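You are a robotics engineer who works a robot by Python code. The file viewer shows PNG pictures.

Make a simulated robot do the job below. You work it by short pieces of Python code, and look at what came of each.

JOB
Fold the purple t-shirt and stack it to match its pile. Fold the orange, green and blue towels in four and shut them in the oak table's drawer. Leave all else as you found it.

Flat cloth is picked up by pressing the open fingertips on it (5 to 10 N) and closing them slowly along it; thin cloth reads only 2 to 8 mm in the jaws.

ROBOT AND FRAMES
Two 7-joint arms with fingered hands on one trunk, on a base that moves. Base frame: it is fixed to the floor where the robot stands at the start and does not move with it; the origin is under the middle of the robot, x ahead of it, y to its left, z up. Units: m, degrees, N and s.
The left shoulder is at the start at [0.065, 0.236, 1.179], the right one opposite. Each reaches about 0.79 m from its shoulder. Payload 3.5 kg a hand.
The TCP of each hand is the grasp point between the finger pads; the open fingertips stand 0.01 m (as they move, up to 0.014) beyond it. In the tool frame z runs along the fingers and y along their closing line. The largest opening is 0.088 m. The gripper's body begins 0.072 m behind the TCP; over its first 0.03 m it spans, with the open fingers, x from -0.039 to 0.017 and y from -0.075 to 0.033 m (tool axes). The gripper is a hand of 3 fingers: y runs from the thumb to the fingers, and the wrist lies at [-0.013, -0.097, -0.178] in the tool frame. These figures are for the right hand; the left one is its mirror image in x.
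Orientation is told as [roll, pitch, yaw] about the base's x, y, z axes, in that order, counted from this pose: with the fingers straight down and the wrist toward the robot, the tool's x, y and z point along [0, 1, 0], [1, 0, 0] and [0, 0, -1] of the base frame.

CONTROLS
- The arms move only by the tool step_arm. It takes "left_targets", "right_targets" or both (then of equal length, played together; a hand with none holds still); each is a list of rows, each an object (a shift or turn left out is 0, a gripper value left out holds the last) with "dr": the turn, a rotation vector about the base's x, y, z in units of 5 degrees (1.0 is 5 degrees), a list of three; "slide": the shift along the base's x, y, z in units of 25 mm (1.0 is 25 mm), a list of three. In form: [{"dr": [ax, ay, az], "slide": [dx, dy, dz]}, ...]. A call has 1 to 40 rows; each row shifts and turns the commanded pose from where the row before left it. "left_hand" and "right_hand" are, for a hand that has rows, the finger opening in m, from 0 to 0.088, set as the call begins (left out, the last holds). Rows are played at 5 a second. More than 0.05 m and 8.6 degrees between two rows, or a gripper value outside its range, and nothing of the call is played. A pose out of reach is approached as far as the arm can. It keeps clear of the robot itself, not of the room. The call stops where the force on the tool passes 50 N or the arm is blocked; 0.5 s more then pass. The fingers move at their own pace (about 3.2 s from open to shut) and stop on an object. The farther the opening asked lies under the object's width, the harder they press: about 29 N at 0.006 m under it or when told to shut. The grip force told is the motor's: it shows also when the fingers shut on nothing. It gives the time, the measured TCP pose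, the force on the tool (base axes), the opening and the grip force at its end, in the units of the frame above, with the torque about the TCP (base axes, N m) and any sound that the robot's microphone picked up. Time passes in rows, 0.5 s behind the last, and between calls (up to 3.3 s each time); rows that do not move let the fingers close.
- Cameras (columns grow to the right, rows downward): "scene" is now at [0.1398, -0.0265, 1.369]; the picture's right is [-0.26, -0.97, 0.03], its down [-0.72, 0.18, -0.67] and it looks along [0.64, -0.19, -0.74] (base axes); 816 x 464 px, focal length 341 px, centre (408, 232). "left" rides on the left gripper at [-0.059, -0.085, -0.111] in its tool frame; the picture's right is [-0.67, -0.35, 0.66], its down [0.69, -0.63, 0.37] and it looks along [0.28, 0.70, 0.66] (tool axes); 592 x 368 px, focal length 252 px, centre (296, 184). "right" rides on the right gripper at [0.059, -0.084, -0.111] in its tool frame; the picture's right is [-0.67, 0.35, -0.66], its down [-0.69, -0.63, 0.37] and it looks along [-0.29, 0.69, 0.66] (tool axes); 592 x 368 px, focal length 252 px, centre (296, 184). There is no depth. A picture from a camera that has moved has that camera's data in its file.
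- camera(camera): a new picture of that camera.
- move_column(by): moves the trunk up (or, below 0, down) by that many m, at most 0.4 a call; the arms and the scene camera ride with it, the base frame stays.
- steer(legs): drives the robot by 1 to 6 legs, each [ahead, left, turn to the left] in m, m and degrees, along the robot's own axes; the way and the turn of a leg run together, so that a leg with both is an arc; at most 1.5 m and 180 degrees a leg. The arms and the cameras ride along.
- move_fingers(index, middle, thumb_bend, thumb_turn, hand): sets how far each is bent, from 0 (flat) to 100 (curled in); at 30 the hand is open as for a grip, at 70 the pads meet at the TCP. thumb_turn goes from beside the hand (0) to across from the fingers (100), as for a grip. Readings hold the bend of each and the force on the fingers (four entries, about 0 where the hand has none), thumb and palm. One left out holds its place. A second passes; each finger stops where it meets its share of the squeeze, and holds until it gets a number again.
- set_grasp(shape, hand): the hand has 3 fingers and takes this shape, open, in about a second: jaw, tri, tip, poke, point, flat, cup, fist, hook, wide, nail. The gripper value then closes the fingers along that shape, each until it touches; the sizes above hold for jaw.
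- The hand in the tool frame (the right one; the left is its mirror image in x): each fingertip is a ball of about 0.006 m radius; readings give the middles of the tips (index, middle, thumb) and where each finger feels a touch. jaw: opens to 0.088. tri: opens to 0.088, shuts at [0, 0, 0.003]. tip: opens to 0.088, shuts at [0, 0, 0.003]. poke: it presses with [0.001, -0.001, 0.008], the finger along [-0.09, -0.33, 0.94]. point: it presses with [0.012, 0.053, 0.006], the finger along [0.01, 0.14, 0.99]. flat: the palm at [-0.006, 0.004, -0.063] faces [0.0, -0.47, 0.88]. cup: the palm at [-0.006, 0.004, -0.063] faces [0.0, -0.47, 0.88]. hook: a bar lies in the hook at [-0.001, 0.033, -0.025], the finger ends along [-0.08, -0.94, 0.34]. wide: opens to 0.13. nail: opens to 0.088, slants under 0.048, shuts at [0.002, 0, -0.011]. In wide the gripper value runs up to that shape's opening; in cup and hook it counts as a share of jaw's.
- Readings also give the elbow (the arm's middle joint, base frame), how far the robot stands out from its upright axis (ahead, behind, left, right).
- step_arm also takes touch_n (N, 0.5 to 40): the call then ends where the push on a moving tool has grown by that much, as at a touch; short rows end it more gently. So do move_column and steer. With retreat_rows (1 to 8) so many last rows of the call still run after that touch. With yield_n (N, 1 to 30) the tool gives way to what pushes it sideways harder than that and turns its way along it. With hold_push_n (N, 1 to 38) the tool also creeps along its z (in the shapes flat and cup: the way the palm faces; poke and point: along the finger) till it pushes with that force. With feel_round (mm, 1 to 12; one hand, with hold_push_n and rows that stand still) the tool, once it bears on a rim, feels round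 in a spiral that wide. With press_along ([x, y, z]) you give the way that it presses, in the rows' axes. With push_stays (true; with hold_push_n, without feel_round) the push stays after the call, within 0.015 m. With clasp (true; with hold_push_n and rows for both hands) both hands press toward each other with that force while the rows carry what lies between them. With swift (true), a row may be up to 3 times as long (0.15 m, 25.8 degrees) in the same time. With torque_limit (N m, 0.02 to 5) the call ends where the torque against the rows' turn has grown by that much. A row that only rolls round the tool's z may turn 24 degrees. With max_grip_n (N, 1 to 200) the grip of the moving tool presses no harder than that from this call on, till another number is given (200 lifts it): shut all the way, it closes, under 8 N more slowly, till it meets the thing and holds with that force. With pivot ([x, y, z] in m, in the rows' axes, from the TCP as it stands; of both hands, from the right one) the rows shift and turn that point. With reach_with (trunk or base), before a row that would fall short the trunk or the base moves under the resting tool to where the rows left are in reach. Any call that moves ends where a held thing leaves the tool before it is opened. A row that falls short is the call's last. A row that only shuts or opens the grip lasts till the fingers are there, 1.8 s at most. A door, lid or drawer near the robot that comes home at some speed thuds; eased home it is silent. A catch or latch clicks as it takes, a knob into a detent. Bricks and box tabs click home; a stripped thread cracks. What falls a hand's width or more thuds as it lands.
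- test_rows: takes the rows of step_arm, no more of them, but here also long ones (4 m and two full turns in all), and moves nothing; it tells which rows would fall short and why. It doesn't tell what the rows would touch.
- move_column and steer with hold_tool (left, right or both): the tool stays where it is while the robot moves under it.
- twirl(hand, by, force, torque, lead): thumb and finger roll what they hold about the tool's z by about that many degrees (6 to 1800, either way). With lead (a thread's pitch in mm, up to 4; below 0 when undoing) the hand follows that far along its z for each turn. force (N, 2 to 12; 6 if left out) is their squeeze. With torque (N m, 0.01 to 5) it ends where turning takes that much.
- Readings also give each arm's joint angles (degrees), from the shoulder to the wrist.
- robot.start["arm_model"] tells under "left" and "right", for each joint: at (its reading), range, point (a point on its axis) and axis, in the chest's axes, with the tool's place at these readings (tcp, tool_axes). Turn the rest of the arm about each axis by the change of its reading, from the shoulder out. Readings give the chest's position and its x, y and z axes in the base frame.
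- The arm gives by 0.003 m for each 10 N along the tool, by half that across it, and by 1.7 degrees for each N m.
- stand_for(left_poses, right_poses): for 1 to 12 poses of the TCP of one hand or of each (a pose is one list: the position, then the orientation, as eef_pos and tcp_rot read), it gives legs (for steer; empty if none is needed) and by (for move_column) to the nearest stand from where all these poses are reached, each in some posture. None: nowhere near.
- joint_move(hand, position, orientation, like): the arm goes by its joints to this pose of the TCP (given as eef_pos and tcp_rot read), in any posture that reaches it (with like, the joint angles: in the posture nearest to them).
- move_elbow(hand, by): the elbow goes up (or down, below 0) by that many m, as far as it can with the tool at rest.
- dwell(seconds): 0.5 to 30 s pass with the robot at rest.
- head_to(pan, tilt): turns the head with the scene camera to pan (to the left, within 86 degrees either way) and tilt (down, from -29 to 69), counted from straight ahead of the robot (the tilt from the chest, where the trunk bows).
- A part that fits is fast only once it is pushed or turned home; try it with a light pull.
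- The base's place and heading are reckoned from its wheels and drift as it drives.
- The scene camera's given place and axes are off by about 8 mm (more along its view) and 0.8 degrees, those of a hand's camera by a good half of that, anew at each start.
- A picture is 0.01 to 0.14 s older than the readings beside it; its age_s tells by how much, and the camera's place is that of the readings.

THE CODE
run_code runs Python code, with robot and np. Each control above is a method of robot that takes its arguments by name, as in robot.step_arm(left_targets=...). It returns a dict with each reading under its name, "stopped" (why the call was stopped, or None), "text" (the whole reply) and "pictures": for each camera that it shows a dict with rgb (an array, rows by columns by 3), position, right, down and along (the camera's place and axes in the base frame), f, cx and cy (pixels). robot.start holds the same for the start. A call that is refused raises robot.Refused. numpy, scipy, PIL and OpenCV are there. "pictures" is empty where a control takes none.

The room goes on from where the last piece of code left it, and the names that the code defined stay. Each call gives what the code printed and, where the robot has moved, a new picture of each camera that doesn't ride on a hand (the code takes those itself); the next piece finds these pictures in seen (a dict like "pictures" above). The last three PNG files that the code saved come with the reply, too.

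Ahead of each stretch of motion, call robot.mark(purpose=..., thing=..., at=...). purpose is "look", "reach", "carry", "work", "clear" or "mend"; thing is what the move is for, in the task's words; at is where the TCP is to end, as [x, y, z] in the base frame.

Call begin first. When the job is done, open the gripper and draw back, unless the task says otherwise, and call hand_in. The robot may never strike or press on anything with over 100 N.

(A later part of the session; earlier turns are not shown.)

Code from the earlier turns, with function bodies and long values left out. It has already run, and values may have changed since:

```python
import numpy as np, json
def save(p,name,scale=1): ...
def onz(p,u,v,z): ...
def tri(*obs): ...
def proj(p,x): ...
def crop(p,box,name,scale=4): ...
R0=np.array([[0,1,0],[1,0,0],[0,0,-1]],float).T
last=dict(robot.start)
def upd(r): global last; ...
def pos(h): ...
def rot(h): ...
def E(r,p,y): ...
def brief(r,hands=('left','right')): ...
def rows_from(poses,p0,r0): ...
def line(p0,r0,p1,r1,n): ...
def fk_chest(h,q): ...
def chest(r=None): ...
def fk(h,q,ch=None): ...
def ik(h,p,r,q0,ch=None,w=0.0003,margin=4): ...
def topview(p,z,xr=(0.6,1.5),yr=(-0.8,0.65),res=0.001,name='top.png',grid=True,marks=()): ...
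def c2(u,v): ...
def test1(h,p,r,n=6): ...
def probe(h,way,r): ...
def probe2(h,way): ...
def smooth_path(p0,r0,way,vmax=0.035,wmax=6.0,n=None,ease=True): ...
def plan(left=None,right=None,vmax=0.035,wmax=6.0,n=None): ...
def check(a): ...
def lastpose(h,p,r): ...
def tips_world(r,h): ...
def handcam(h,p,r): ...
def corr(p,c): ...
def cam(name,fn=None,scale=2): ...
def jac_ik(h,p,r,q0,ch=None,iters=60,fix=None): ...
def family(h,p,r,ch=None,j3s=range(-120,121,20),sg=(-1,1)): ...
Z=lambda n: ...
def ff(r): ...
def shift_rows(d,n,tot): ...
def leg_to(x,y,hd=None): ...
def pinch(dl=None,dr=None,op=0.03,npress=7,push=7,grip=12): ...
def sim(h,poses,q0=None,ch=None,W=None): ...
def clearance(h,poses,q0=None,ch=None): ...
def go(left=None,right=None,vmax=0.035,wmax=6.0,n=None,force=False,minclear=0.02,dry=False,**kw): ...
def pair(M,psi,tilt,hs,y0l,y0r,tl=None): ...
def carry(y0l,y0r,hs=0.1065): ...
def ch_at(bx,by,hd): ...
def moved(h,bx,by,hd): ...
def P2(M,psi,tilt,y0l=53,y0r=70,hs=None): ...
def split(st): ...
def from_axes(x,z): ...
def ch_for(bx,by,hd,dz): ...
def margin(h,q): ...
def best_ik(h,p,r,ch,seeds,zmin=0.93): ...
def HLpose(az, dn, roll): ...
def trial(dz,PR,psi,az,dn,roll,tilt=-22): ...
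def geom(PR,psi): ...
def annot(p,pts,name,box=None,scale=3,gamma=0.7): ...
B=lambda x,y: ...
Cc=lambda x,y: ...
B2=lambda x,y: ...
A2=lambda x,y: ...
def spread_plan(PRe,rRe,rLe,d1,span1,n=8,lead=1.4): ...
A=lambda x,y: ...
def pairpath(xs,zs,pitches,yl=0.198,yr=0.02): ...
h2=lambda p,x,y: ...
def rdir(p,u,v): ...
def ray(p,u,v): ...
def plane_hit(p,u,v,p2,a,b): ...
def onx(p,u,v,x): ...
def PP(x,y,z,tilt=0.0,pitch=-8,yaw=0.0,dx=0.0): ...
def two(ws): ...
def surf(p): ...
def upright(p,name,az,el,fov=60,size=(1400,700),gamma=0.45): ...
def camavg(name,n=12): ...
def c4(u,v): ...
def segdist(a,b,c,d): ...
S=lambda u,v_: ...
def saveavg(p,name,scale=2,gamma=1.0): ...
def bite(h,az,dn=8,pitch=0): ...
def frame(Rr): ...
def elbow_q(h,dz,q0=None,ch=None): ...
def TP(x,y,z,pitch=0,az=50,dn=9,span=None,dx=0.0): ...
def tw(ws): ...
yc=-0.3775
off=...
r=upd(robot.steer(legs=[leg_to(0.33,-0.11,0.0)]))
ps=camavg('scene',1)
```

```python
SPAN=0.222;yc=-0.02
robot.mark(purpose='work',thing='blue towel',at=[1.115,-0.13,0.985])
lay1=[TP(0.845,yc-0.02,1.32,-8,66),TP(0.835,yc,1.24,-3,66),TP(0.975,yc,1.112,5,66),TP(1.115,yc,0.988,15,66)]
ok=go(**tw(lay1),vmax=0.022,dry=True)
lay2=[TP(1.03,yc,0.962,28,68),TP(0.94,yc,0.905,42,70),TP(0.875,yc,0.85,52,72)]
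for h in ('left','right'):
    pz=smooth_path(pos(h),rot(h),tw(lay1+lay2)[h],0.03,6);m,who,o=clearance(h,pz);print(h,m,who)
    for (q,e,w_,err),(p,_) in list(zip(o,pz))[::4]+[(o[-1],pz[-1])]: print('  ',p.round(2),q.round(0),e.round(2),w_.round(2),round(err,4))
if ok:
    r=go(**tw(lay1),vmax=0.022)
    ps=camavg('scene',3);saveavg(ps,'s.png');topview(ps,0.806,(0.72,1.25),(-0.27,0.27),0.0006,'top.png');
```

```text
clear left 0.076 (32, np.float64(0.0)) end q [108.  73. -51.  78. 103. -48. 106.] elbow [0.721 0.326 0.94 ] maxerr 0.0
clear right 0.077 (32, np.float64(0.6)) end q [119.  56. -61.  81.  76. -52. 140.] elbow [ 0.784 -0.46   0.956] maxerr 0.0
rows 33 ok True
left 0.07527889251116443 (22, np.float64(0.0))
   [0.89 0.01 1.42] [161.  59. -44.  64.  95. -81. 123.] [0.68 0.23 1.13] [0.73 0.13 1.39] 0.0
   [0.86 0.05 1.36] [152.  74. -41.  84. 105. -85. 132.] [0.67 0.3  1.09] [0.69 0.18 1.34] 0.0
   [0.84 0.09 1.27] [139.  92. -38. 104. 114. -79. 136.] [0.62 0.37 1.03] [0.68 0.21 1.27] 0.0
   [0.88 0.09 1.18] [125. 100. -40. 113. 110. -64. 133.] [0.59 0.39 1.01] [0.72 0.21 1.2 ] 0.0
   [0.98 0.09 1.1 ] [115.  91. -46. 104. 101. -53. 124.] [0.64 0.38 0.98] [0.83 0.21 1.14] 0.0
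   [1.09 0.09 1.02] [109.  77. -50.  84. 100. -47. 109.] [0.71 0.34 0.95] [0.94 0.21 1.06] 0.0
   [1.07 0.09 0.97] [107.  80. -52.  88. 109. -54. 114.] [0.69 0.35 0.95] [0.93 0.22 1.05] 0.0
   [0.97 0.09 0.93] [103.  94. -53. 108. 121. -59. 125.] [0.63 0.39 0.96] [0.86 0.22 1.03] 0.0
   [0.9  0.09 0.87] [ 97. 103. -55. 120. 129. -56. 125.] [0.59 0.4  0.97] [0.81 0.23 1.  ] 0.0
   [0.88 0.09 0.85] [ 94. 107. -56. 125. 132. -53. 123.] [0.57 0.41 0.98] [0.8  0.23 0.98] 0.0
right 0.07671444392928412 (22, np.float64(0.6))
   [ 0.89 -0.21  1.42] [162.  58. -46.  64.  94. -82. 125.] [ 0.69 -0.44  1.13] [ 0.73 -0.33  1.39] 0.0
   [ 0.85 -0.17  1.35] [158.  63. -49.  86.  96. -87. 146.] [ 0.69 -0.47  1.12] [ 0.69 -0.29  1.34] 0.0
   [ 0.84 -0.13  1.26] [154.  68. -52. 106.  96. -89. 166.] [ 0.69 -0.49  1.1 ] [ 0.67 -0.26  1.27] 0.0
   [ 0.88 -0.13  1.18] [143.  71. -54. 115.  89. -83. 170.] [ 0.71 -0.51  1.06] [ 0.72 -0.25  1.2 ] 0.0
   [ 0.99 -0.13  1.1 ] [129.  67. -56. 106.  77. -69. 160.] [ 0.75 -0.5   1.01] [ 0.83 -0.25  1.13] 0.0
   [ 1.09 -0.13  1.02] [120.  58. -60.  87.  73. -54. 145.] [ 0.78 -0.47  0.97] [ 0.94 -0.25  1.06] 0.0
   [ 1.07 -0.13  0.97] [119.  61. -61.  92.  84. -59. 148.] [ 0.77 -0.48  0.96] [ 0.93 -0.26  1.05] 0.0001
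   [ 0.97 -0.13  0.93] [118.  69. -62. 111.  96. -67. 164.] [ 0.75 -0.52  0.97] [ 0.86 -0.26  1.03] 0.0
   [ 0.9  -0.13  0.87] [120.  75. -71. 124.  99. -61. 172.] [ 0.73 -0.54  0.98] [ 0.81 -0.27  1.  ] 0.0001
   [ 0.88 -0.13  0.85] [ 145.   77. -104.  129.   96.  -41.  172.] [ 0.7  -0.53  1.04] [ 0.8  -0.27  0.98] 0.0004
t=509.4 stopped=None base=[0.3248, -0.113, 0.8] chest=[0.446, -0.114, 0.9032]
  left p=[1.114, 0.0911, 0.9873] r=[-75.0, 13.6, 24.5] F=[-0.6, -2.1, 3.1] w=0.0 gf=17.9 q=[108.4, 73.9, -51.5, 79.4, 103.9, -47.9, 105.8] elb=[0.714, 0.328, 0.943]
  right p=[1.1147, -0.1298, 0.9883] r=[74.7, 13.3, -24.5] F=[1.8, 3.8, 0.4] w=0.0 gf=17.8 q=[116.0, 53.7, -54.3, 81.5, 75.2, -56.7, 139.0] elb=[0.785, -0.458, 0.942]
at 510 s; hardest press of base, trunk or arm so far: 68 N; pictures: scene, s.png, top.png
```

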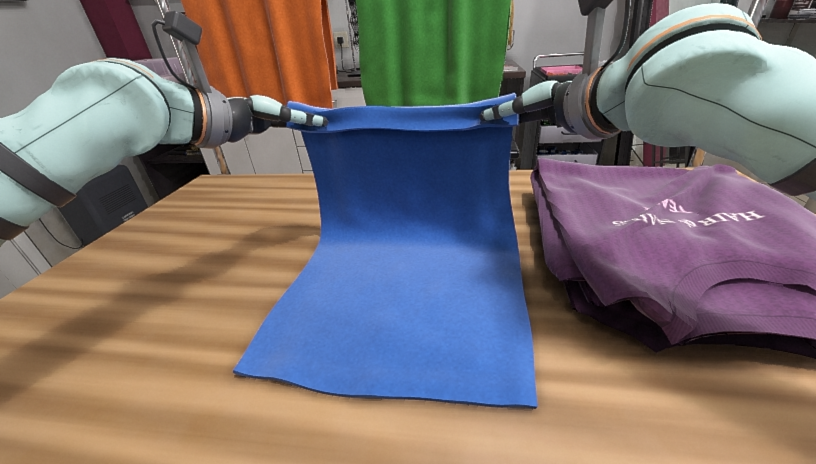

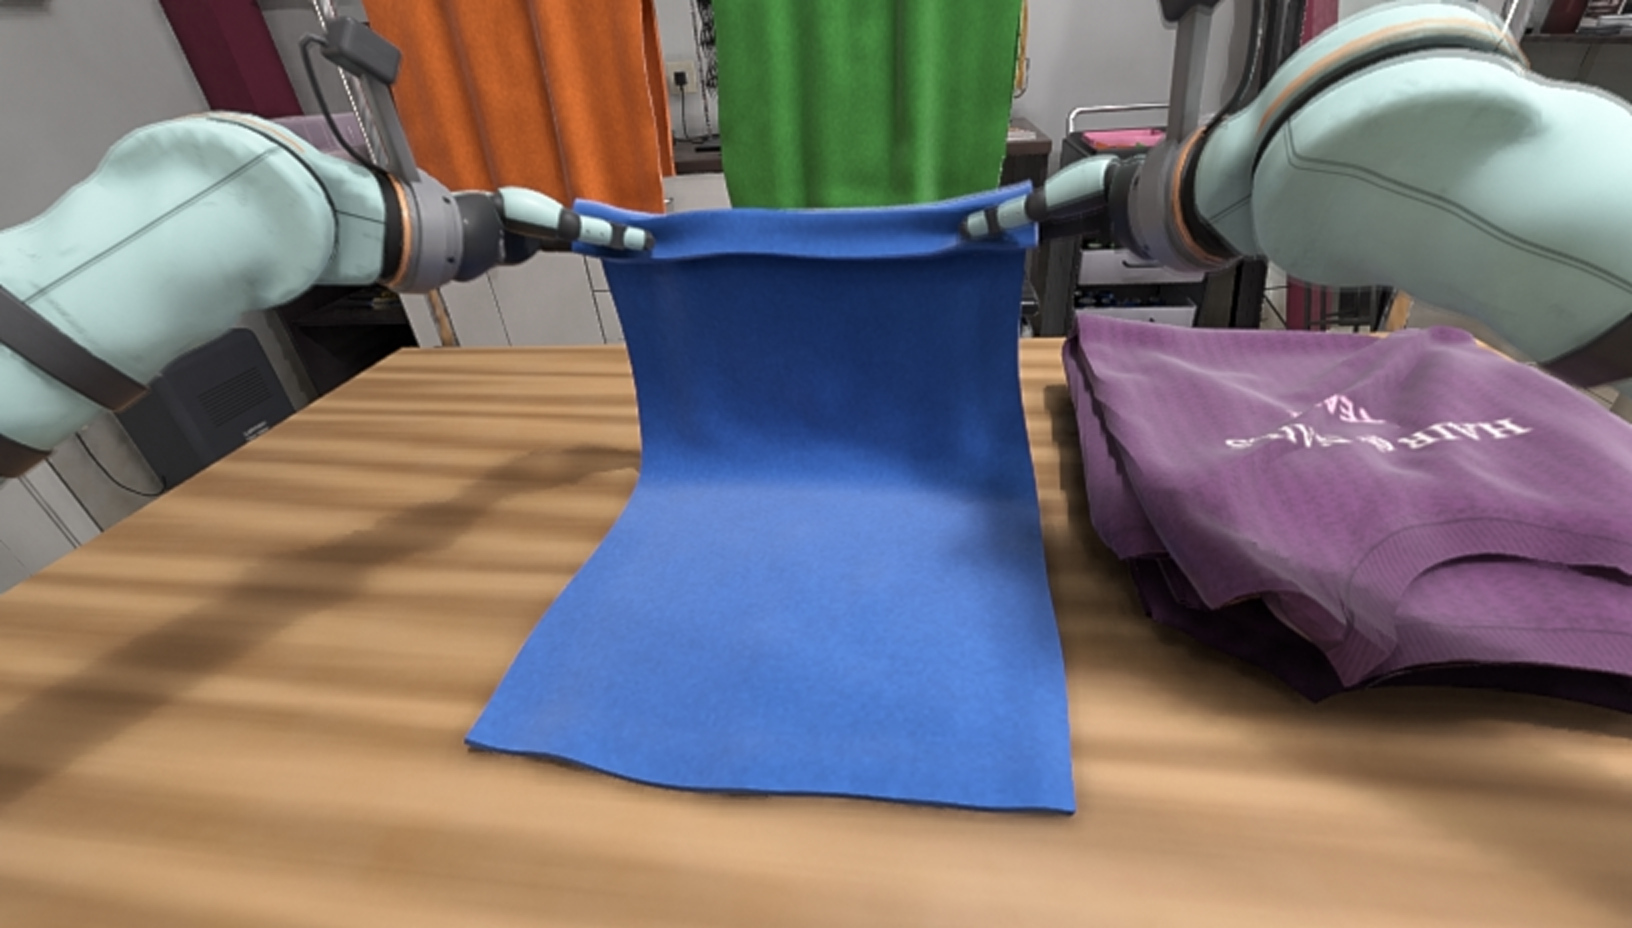

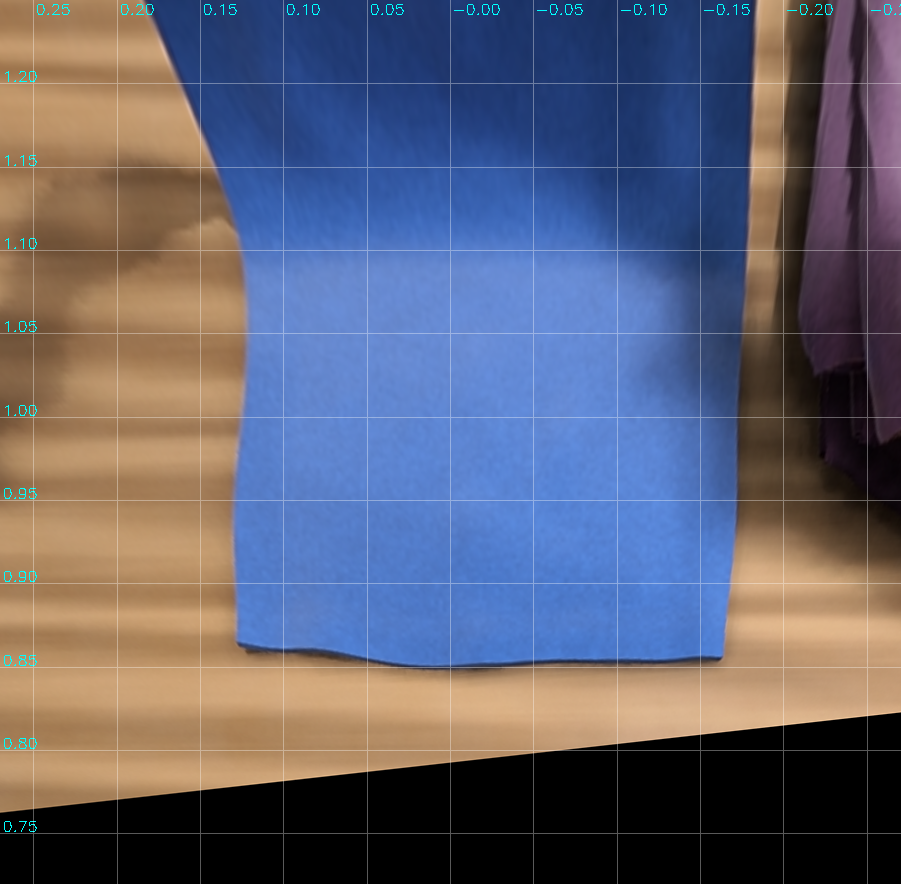

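```python
yc=-0.019
robot.mark(purpose='work',thing='blue towel',at=[0.88,-0.13,0.85])
lay2=[TP(1.03,yc,0.962,27,70),TP(0.94,yc,0.905,40,75),TP(0.88,yc,0.852,48,80)]
ok=go(**tw(lay2),vmax=0.02,dry=True)
if ok:
    r=go(**tw(lay2),vmax=0.02)
    ps=camavg('scene',3);saveavg(ps,'s.png');topview(ps,0.812,(0.72,1.25),(-0.27,0.27),0.0006,'top.png');
    pr=camavg('right',3);saveavg(pr,'r.png')
```

```text
clear left 0.077 (0, np.float64(0.0)) end q [ 88. 108. -54. 122. 142. -45. 103.] elbow [0.567 0.408 0.972] maxerr 0.0002
clear right 0.051 (16, np.float64(0.0)) end q [100.  75. -53. 128.  95. -58. 165.] elbow [ 0.722 -0.56   0.915] maxerr 0.0003
rows 17 ok True
t=514.0 stopped=None base=[0.3248, -0.113, 0.8] chest=[0.4439, -0.1141, 0.9048]
  left p=[0.8798, 0.092, 0.8526] r=[-69.9, 47.1, 15.2] F=[-1.0, -4.2, 5.1] w=0.0 gf=18.1 q=[85.4, 108.0, -51.5, 121.6, 143.0, -45.4, 102.6] elb=[0.56, 0.405, 0.976]
  right p=[0.8786, -0.1295, 0.8518] r=[69.8, 47.1, -15.4] F=[3.3, 4.3, 0.3] w=0.0 gf=18.5 q=[101.3, 74.9, -55.0, 128.8, 94.2, -57.8, 167.0] elb=[0.719, -0.56, 0.921]
at 514 s; hardest press of base, trunk or arm so far: 68 N; pictures: scene, s.png, top.png, r.png
```

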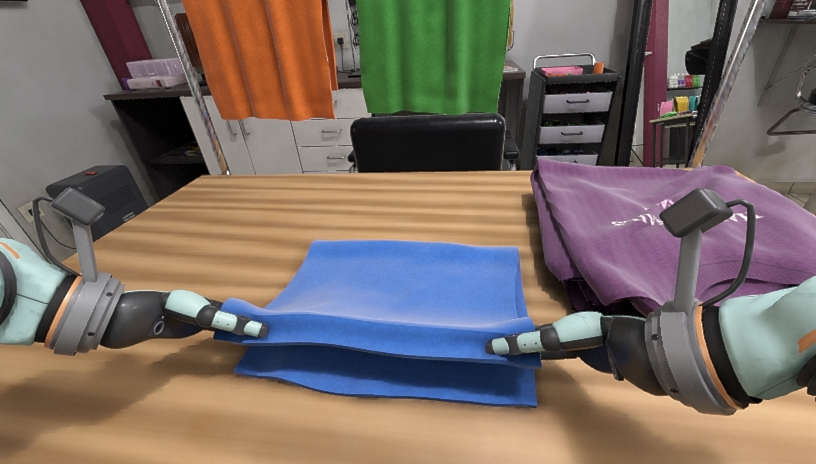

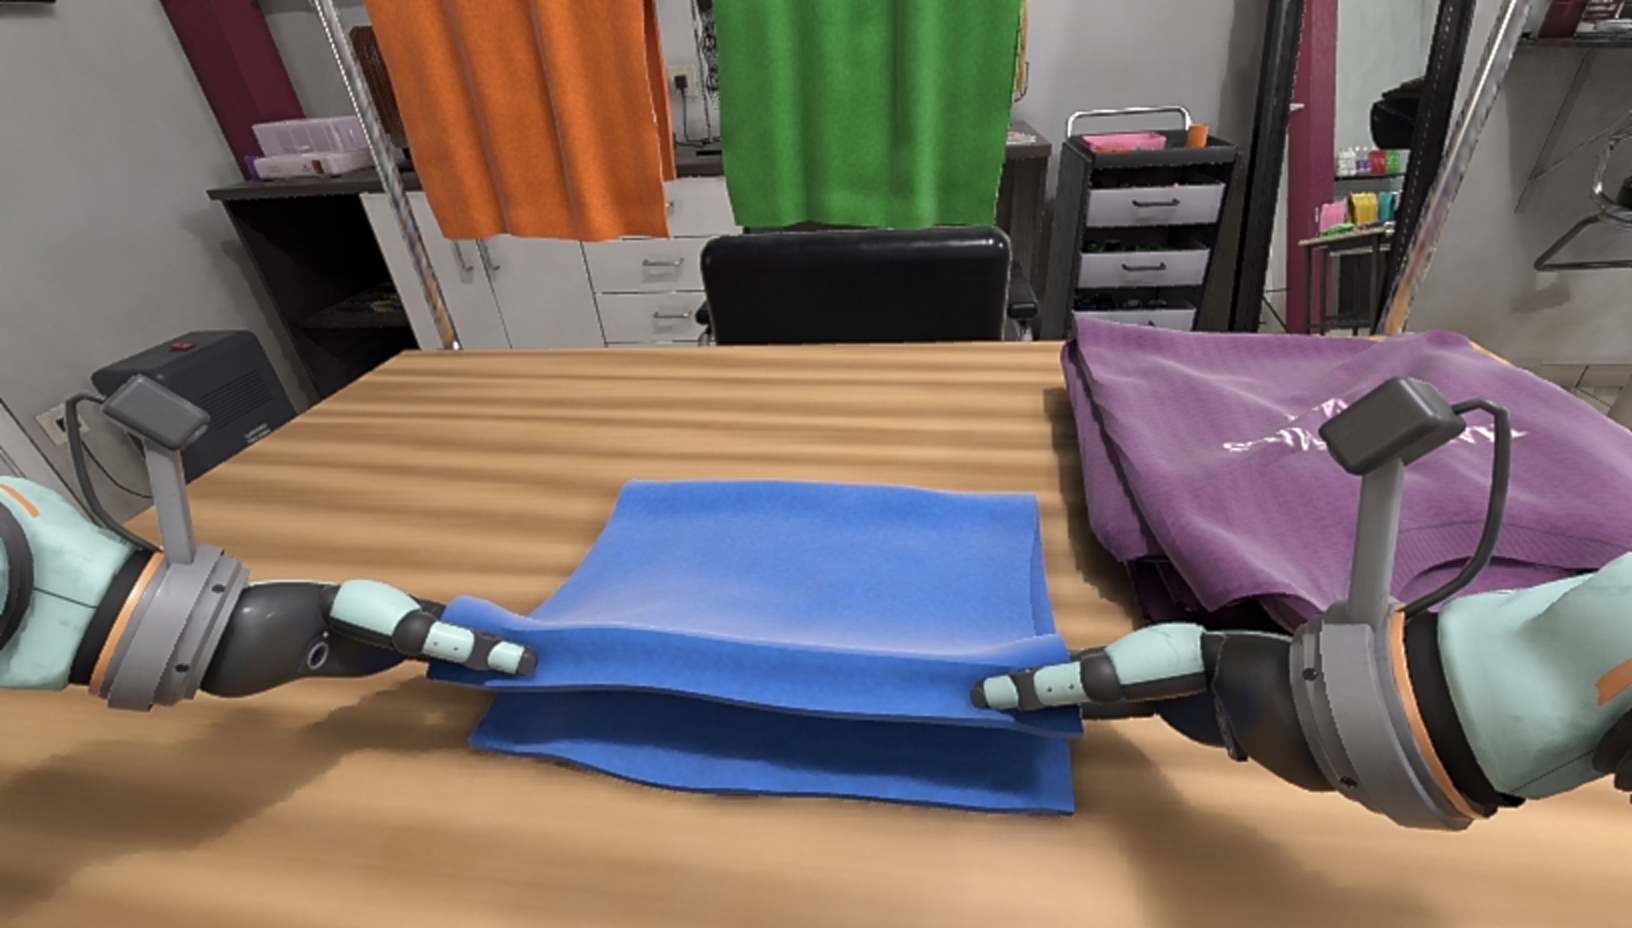

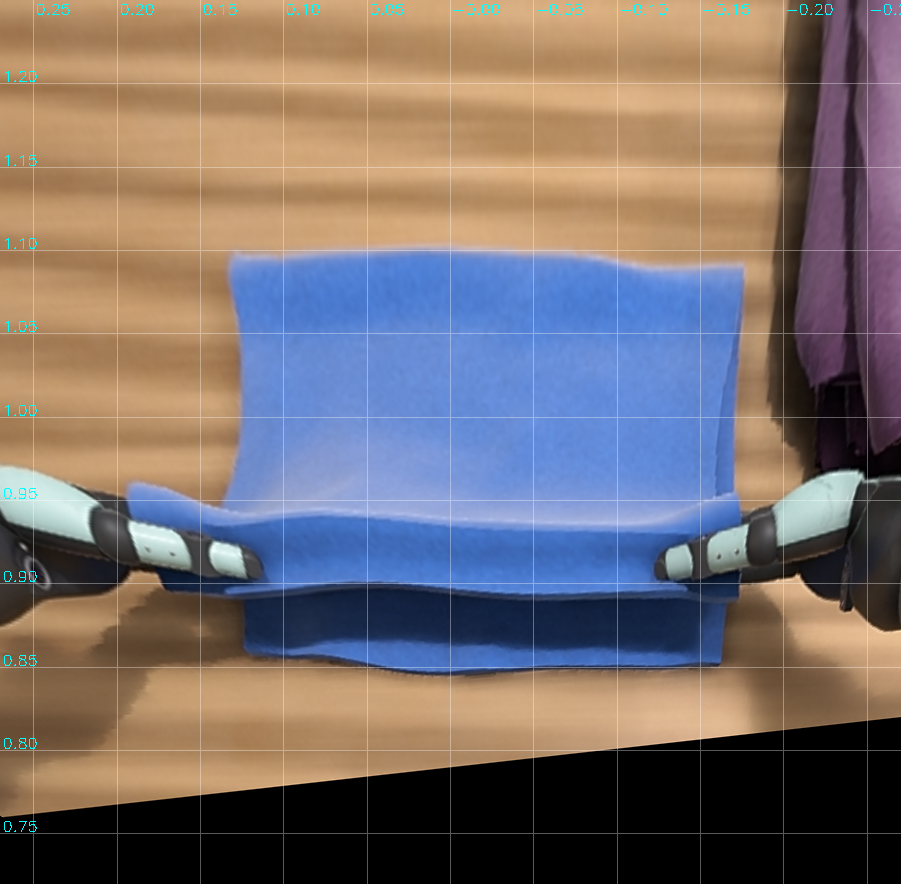

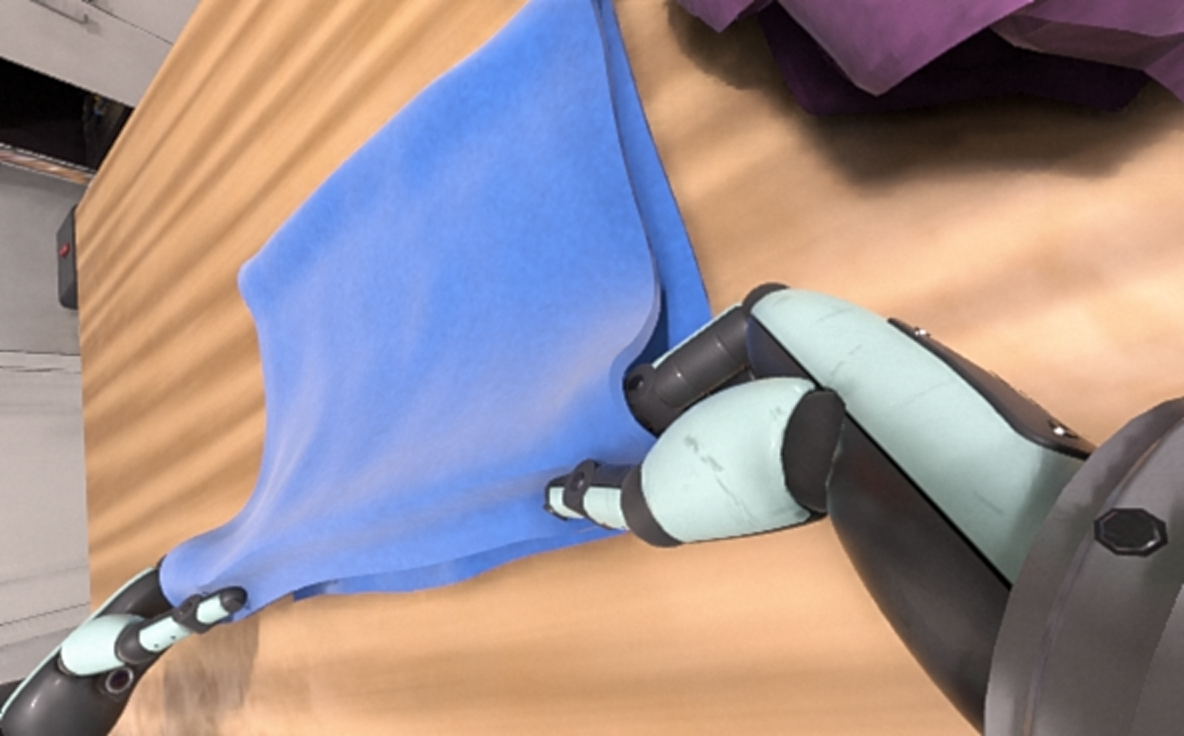

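```python
print('top',[onz(*h2(ps,*uv),0.84).round(3) for uv in ((427,680),(1083,735))],'bottom',[onz(*h2(ps,*uv),0.806).round(3) for uv in ((468,742),(1074,812))])
yc=-0.024
r=go(**tw([TP(0.879,yc,0.845,50,80)]),vmax=0.006)
robot.mark(purpose='clear',thing='blue towel',at=[0.88,-0.20,0.87])
r=upd(robot.step_arm(left_targets=Z(3),right_targets=Z(3),left_hand=0.022,right_hand=0.022))
out=[TP(0.879,yc,0.849,50,80,span=SPAN+0.09),TP(0.872,yc,0.875,50,80,span=SPAN+0.135)]
r=go(**tw(out),vmax=0.015,left_hand=0.035,right_hand=0.035)
ps=camavg('scene',3);saveavg(ps,'s.png');topview(ps,0.812,(0.72,1.25),(-0.27,0.27),0.0006,'top.png');
pl=camavg('left',3);saveavg(pl,'l.png')
```

```text
top [array([0.873, 0.143, 0.84 ]), array([ 0.869, -0.165,  0.84 ])] bottom [array([0.864, 0.128, 0.806]), array([ 0.856, -0.163,  0.806])]
t=515.2 stopped=None base=[0.3248, -0.113, 0.8] chest=[0.444, -0.114, 0.9048]
  left p=[0.8793, 0.0873, 0.8454] r=[-69.0, 48.9, 15.4] F=[-0.6, -3.0, 4.0] w=0.0 gf=17.9 q=[85.4, 106.5, -51.7, 121.4, 142.2, -46.8, 104.7] elb=[0.567, 0.405, 0.971]
  right p=[0.8794, -0.1351, 0.8447] r=[69.2, 49.1, -15.5] F=[2.7, 6.1, 0.2] w=0.0 gf=18.2 q=[100.0, 75.8, -55.0, 128.0, 96.9, -56.7, 164.2] elb=[0.715, -0.564, 0.919]
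t=519.4 stopped=None base=[0.3248, -0.113, 0.8] chest=[0.4439, -0.1141, 0.9047]
  left p=[0.8721, 0.1544, 0.8749] r=[-69.2, 49.0, 15.3] F=[-0.2, -2.7, 3.1] w=0.0348 gf=0.1 q=[83.5, 116.0, -51.9, 114.0, 163.2, -56.4, 88.6] elb=[0.526, 0.403, 0.998]
  right p=[0.8719, -0.2025, 0.875] r=[69.2, 49.1, -15.4] F=[2.6, 3.6, 0.6] w=0.0352 gf=0.1 q=[96.3, 90.6, -48.5, 128.8, 115.2, -54.0, 147.1] elb=[0.653, -0.606, 0.946]
at 519 s; hardest press of base, trunk or arm so far: 68 N; pictures: scene, s.png, top.png, l.png
```

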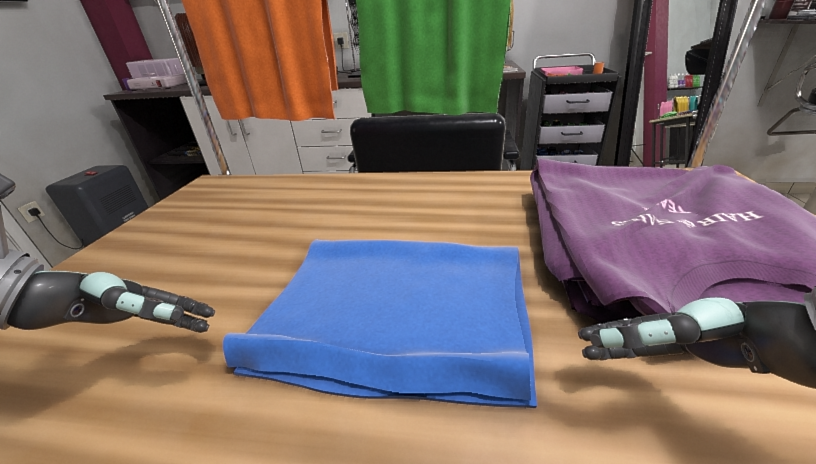

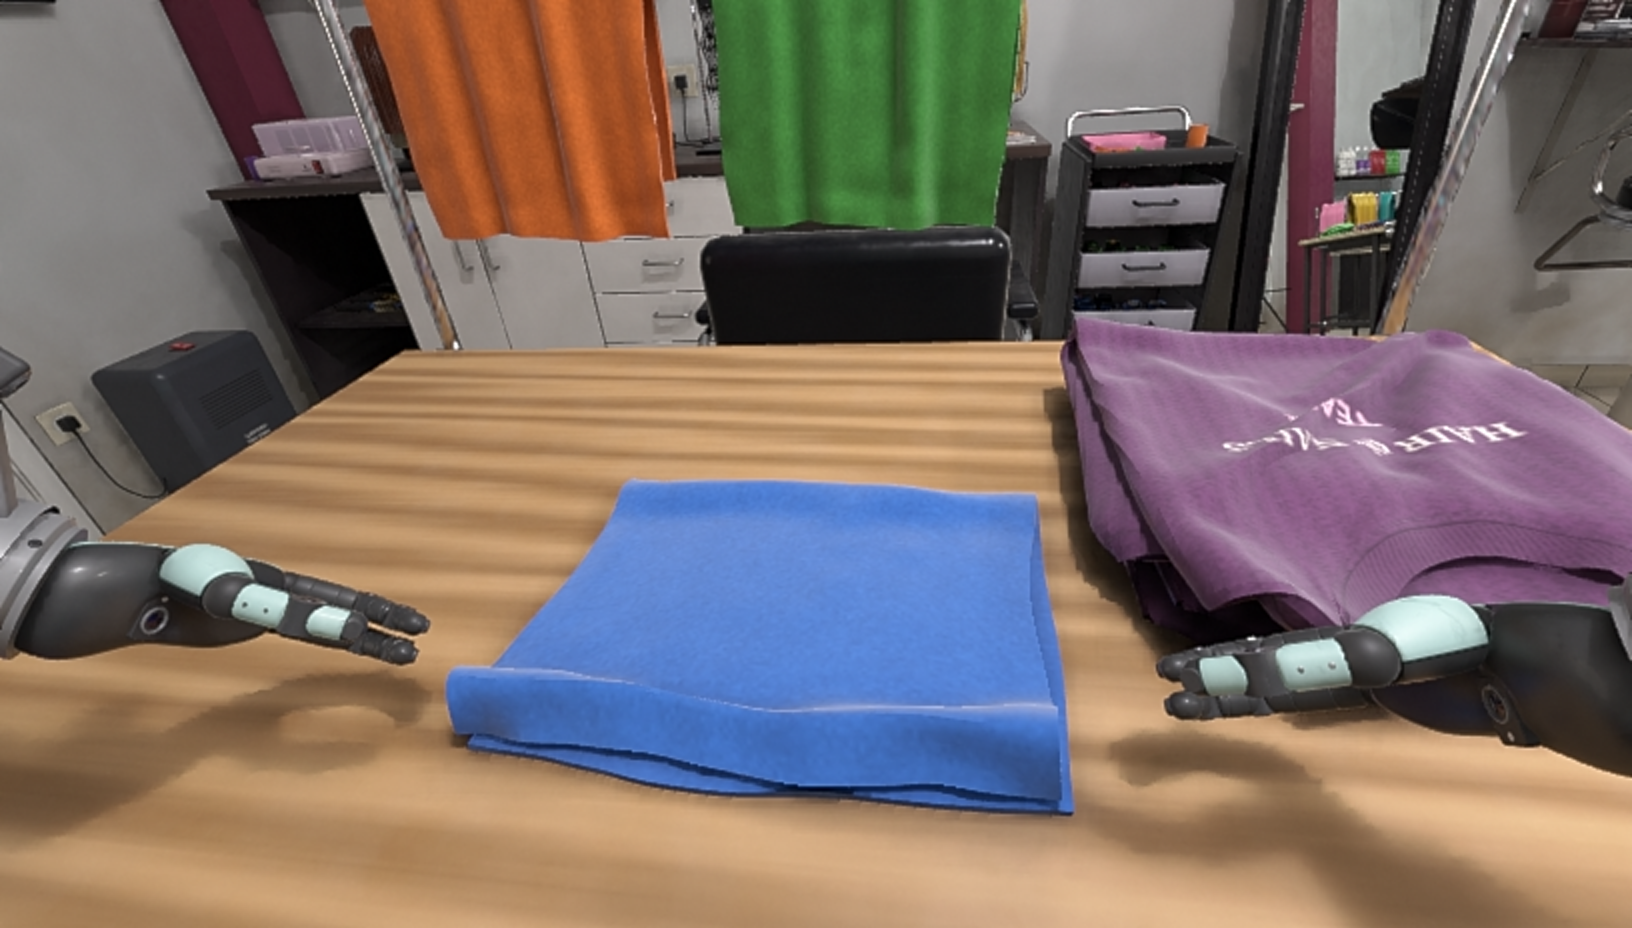

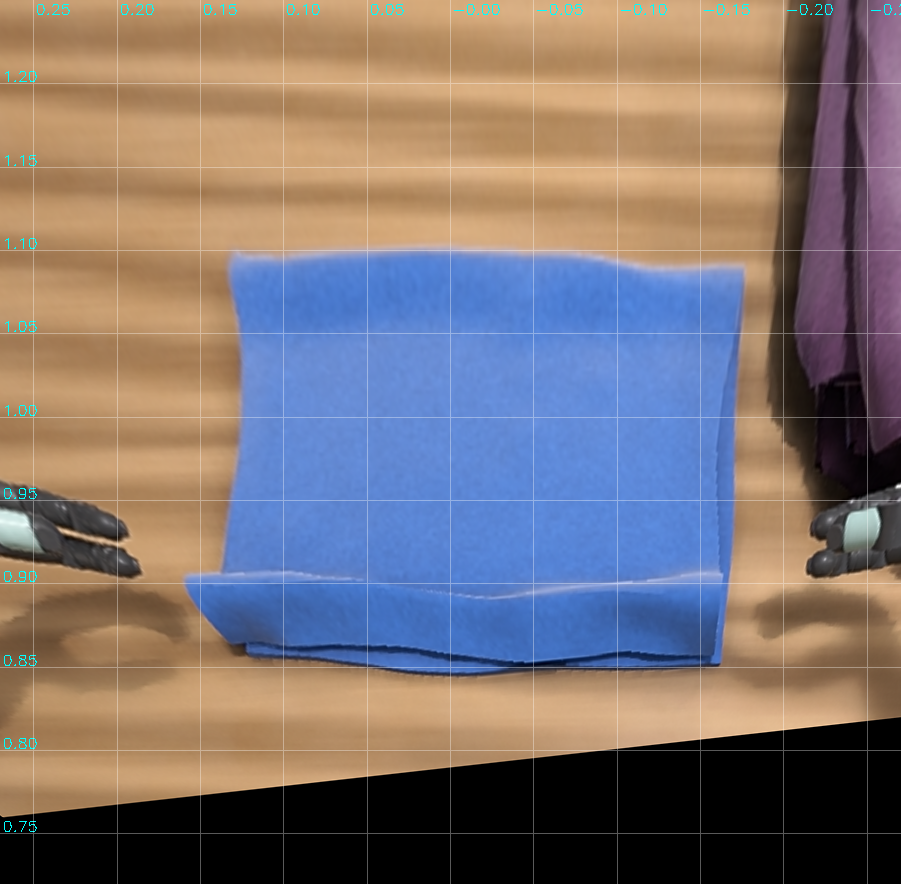

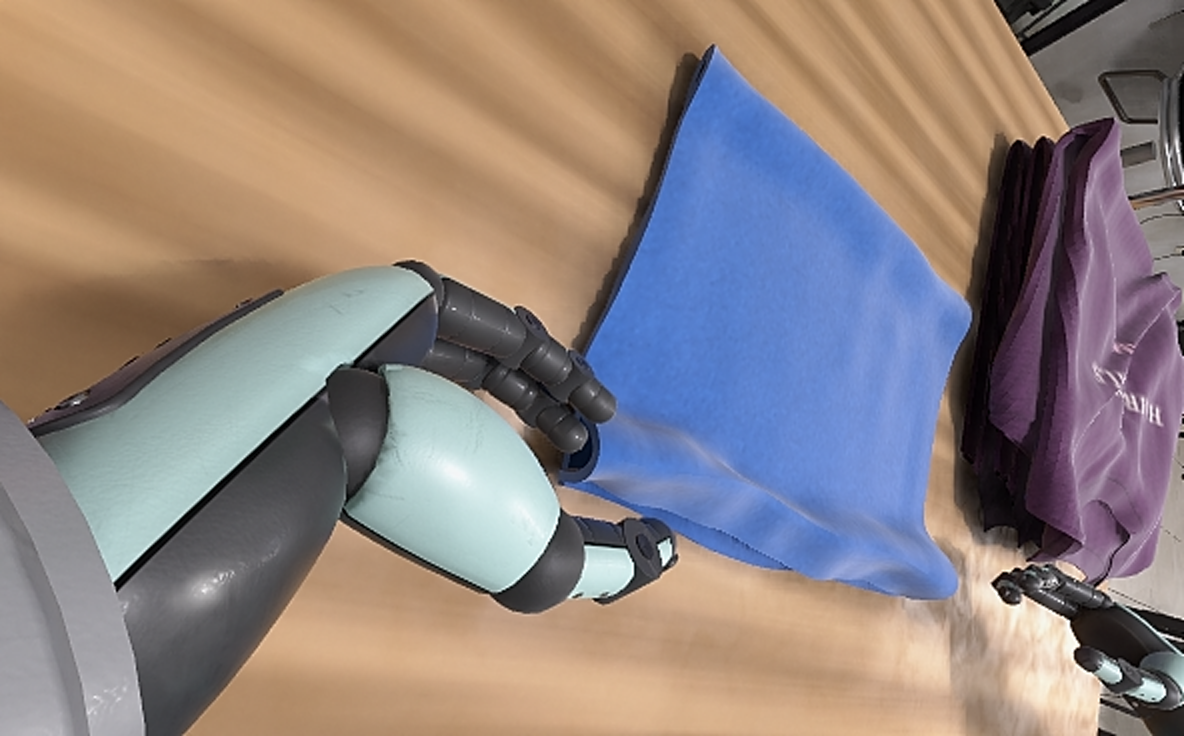

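```python
pr=camavg('right',6);pl=camavg('left',6)
vl=upright(pl,'u1.png',-105,-48,fov=50,size=(1100,800),gamma=0.6)
vr=upright(pr,'u2.png',105,-48,fov=50,size=(1100,800),gamma=0.7)
annot(ps,[],'s.png',box=(210,300,560,420),scale=4,gamma=0.8)
```

```text
at 519 s; hardest press of base, trunk or arm so far: 68 N; pictures: u1.png, u2.png, s.png
```

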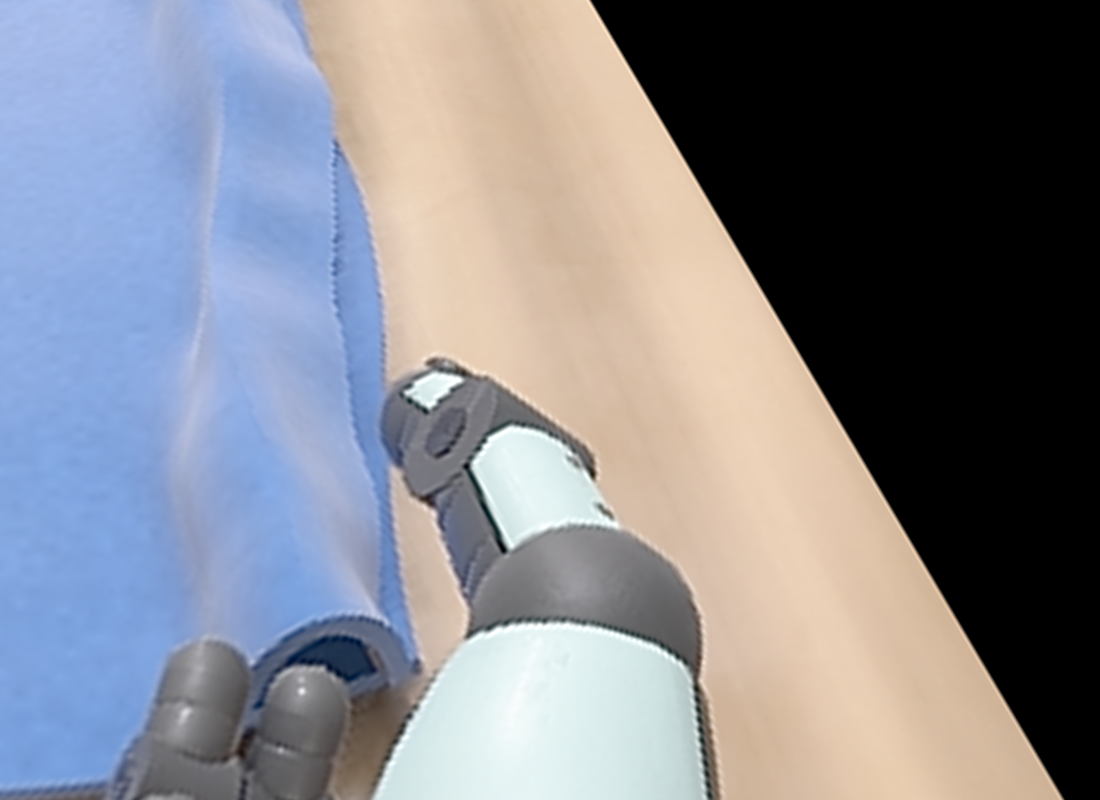

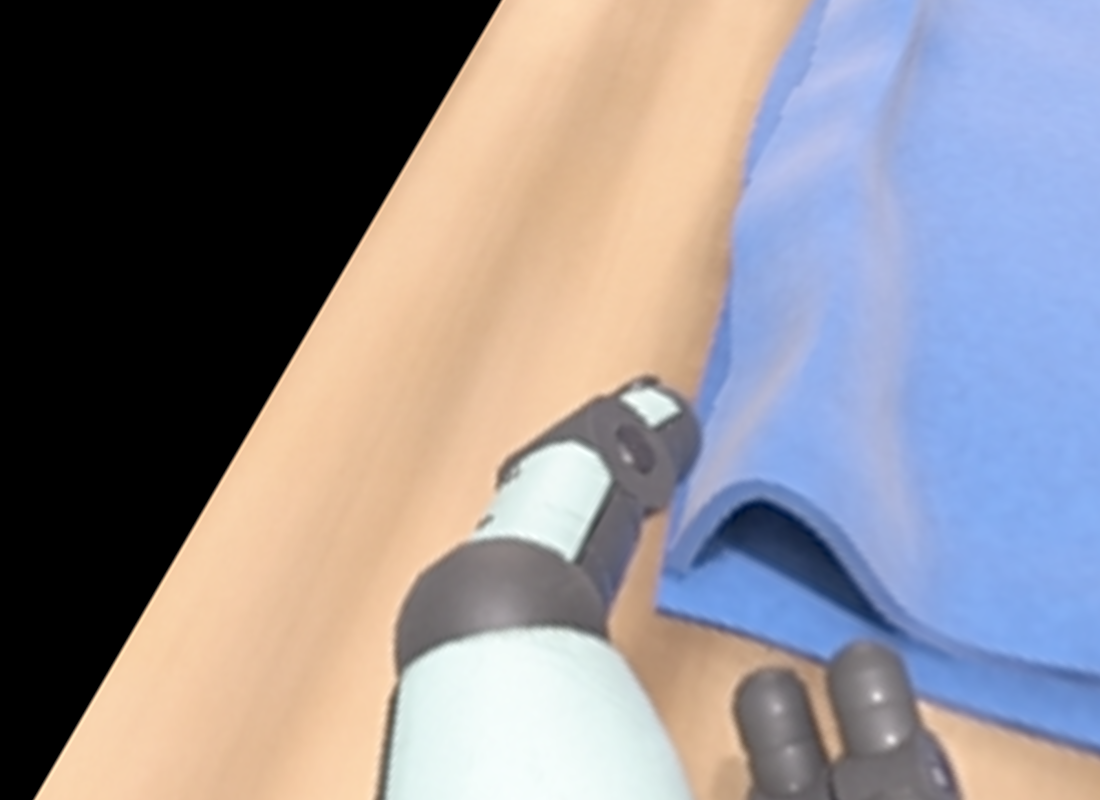

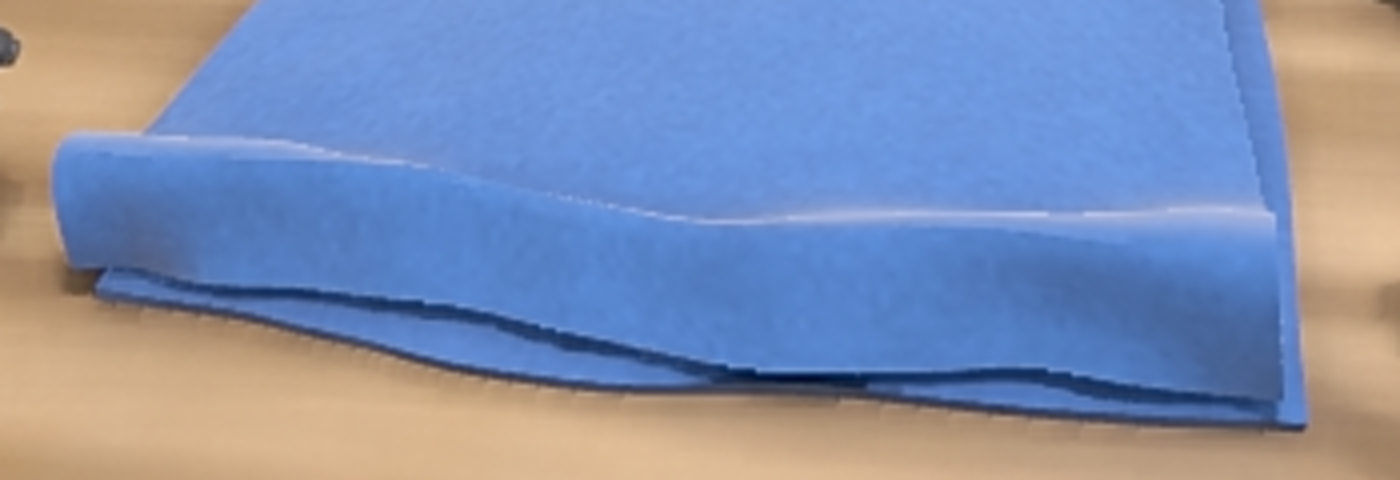

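```python
S=lambda u,v_:(ps,210+u/4,300+v_/4)
cl=tri(S(62,140),(vl,325,620));cr=tri(S(1274,215),(vr,755,484));print(cl,cr)
print('hem L',tri(S(72,268),(vl,405,672)),'hem R',tri(S(1283,400),(vr,672,572)))
print('bot L',tri(S(97,293),(vl,422,668)),'bot R',tri(S(1305,426),(vr,657,606)))
yR=cr[0][1]
prof=np.array([plane_hit(vr,u,v_,np.array([0,yR,0]),np.array([0,1,0])) if False else (lambda d:vr['position']+d*(yR-vr['position'][1])/d[1])(rdir(vr,u,v_)) for u,v_ in ((675,570),(700,525),(730,495),(760,487),(800,505),(840,555),(880,610),(930,645),(1000,665))])
print(prof.round(3),np.linalg.norm(np.diff(prof,axis=0),axis=1).sum(),prof[-1,0]-prof[0,0])
```

```text
(array([0.8778, 0.1353, 0.8392]), [0.0024, 0.0024]) (array([ 0.8737, -0.1576,  0.8447]), [0.0046, 0.0046])
hem L (array([0.8649, 0.1327, 0.8108]), [0.0003, 0.0003]) hem R (array([ 0.8587, -0.1586,  0.8094]), [0.0003, 0.0003])
bot L (array([0.8625, 0.1279, 0.8034]), [0.0007, 0.0007]) bot R (array([ 0.8569, -0.1634,  0.8037]), [0.0001, 0.0001])
[[ 0.859 -0.158  0.808]
 [ 0.862 -0.158  0.825]
 [ 0.867 -0.158  0.835]
 [ 0.871 -0.158  0.839]
 [ 0.879 -0.158  0.836]
 [ 0.888 -0.158  0.824]
 [ 0.898 -0.158  0.81 ]
 [ 0.909 -0.158  0.802]
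 [ 0.923 -0.158  0.801]] 0.10157320208128387 0.06364084809057358
at 519 s; hardest press of base, trunk or arm so far: 68 N; pictures: none, as the robot has not moved
```

```python
robot.mark(purpose='mend',thing='blue towel',at=[0.864,-0.135,0.829])
def ax(Rr): return Rr.as_matrix()@R0
def hand_low(h,p,Rr,op=0.02):
    s=1 if h=='right' else -1;M=ax(Rr)
    pts=np.array([[s*x,y,z] for x in (-0.039,0.017) for y in (-0.075,0.033) for z in (-0.072,-0.102)]+[[0,op/2+0.013,0],[-s*0.016,op/4+0.034,-0.03],[0,-op/2-0.013,0]])
    return (pts@M.T+p)[:,2].min()
for az,dn,pi in ((80,25,35),(80,28,40),(85,25,35)):
    Rr=bite('right',az,dn,pi);print(az,dn,pi,frame(Rr),round(hand_low('right',np.array([0.862,-0.135,0.828]),Rr),3))
    for h,y in (('left',0.11),('right',-0.135)):
        s=1 if h=='right' else -1
        w=[(np.array([0.862,y-s*0.05,0.84]),bite(h,az,dn,pi)),(np.array([0.862,y,0.828]),bite(h,az,dn,pi))]
        m,who,o=clearance(h,smooth_path(pos(h),rot(h),w,0.015,5));print('  ',h,round(m,3),o[-1][0].round(0),o[-1][1].round(3),o[-1][2].round(3),round(o[-1][3],4))
```

```text
80 25 35 {'x': array([0.58, 0.42, 0.7 ]), 'y': array([ 0.81, -0.17, -0.56]), 'z': array([-0.11,  0.89, -0.44])} 0.808
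   left 0.097 [ 82. 110. -51. 123. 139. -47.  86.] [0.554 0.408 0.979] [0.797 0.257 0.951] 0.0
   right 0.051 [100.  75. -55. 130.  95. -64. 152.] [ 0.722 -0.558  0.915] [ 0.797 -0.282  0.951] 0.0002
80 28 40 {'x': array([0.63, 0.46, 0.62]), 'y': array([ 0.75, -0.17, -0.63]), 'z': array([-0.18,  0.87, -0.46])} 0.807
   left 0.109 [ 84. 106. -49. 119. 142. -59.  93.] [0.571 0.408 0.969] [0.814 0.254 0.963] 0.0
   right 0.057 [103.  73. -56. 126. 105. -67. 147.] [ 0.729 -0.55   0.921] [ 0.814 -0.279  0.963] 0.0002
85 25 35 {'x': array([0.55, 0.42, 0.72]), 'y': array([ 0.82, -0.09, -0.57]), 'z': array([-0.18,  0.9 , -0.39])} 0.806
   left 0.09 [ 83. 109. -53. 120. 148. -48.  76.] [0.559 0.409 0.975] [0.808 0.267 0.944] 0.0
   right 0.044 [ 97.  75. -53. 128.  97. -58. 142.] [ 0.717 -0.563  0.908] [ 0.807 -0.293  0.944] 0.0002
at 519 s; hardest press of base, trunk or arm so far: 68 N; pictures: none, as the robot has not moved
```

```python
r=upd(robot.set_grasp(shape='tip',hand='left'));r=upd(robot.set_grasp(shape='tip',hand='right'))
print(r['left_fingertips'],r['right_fingertips'],r['left_bend'],r['right_grip_width'])
RT={h:bite(h,76,25,33) for h in ('left','right')}
wl=[(np.array([0.866,0.158,0.865]),RT['left']),(np.array([0.866,0.152,0.842]),RT['left'])]
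wr=[(np.array([0.863,-0.186,0.865]),RT['right']),(np.array([0.861,-0.177,0.842]),RT['right'])]
r=go(left=wl,right=wr,n=12,left_hand=0.024,right_hand=0.024)
print(tips_world(last,'left').round(3),tips_world(last,'right').round(3))
ps=camavg('scene',3);pr=camavg('right',4);pl=camavg('left',4)
vl=upright(pl,'u1.png',-85,-55,fov=50,size=(1000,750),gamma=0.6)
vr=upright(pr,'u2.png',85,-55,fov=50,size=(1000,750),gamma=0.7)
annot(ps,[],'s.png',box=(120,270,660,440),scale=3,gamma=0.8)
```

```text
[[0.0004, 0.0456, 0.0033], [0.008, -0.0032, -0.0401], [0.0002, -0.049, 0.0016]] [[-0.0002, 0.0477, 0.0021], [-0.0075, -0.0027, -0.0362], [0.0, -0.0496, 0.0015]] [32.0, 93.0, 33.0, 98.0] 0.0807
t=524.3 stopped=None base=[0.3248, -0.113, 0.8] chest=[0.4437, -0.1141, 0.9048]
  left p=[0.8662, 0.1522, 0.8422] r=[-56.3, 32.3, 16.6] F=[0.1, -0.3, 3.9] w=0.0244 gf=0.1 q=[81.7, 117.3, -51.6, 120.2, 147.0, -47.6, 78.6] elb=[0.521, 0.402, 1.002]
  right p=[0.8611, -0.1767, 0.8426] r=[56.2, 31.9, -16.4] F=[2.3, 1.5, 0.5] w=0.0233 gf=0.1 q=[100.0, 83.0, -52.0, 133.6, 98.8, -64.6, 150.6] elb=[0.687, -0.586, 0.936]
[[0.881 0.155 0.832]
 [0.862 0.188 0.856]
 [0.851 0.146 0.852]] [[ 0.875 -0.178  0.833]
 [ 0.855 -0.214  0.856]
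 [ 0.845 -0.17   0.851]]
at 524 s; hardest press of base, trunk or arm so far: 68 N; pictures: scene, u1.png, u2.png, s.png
```

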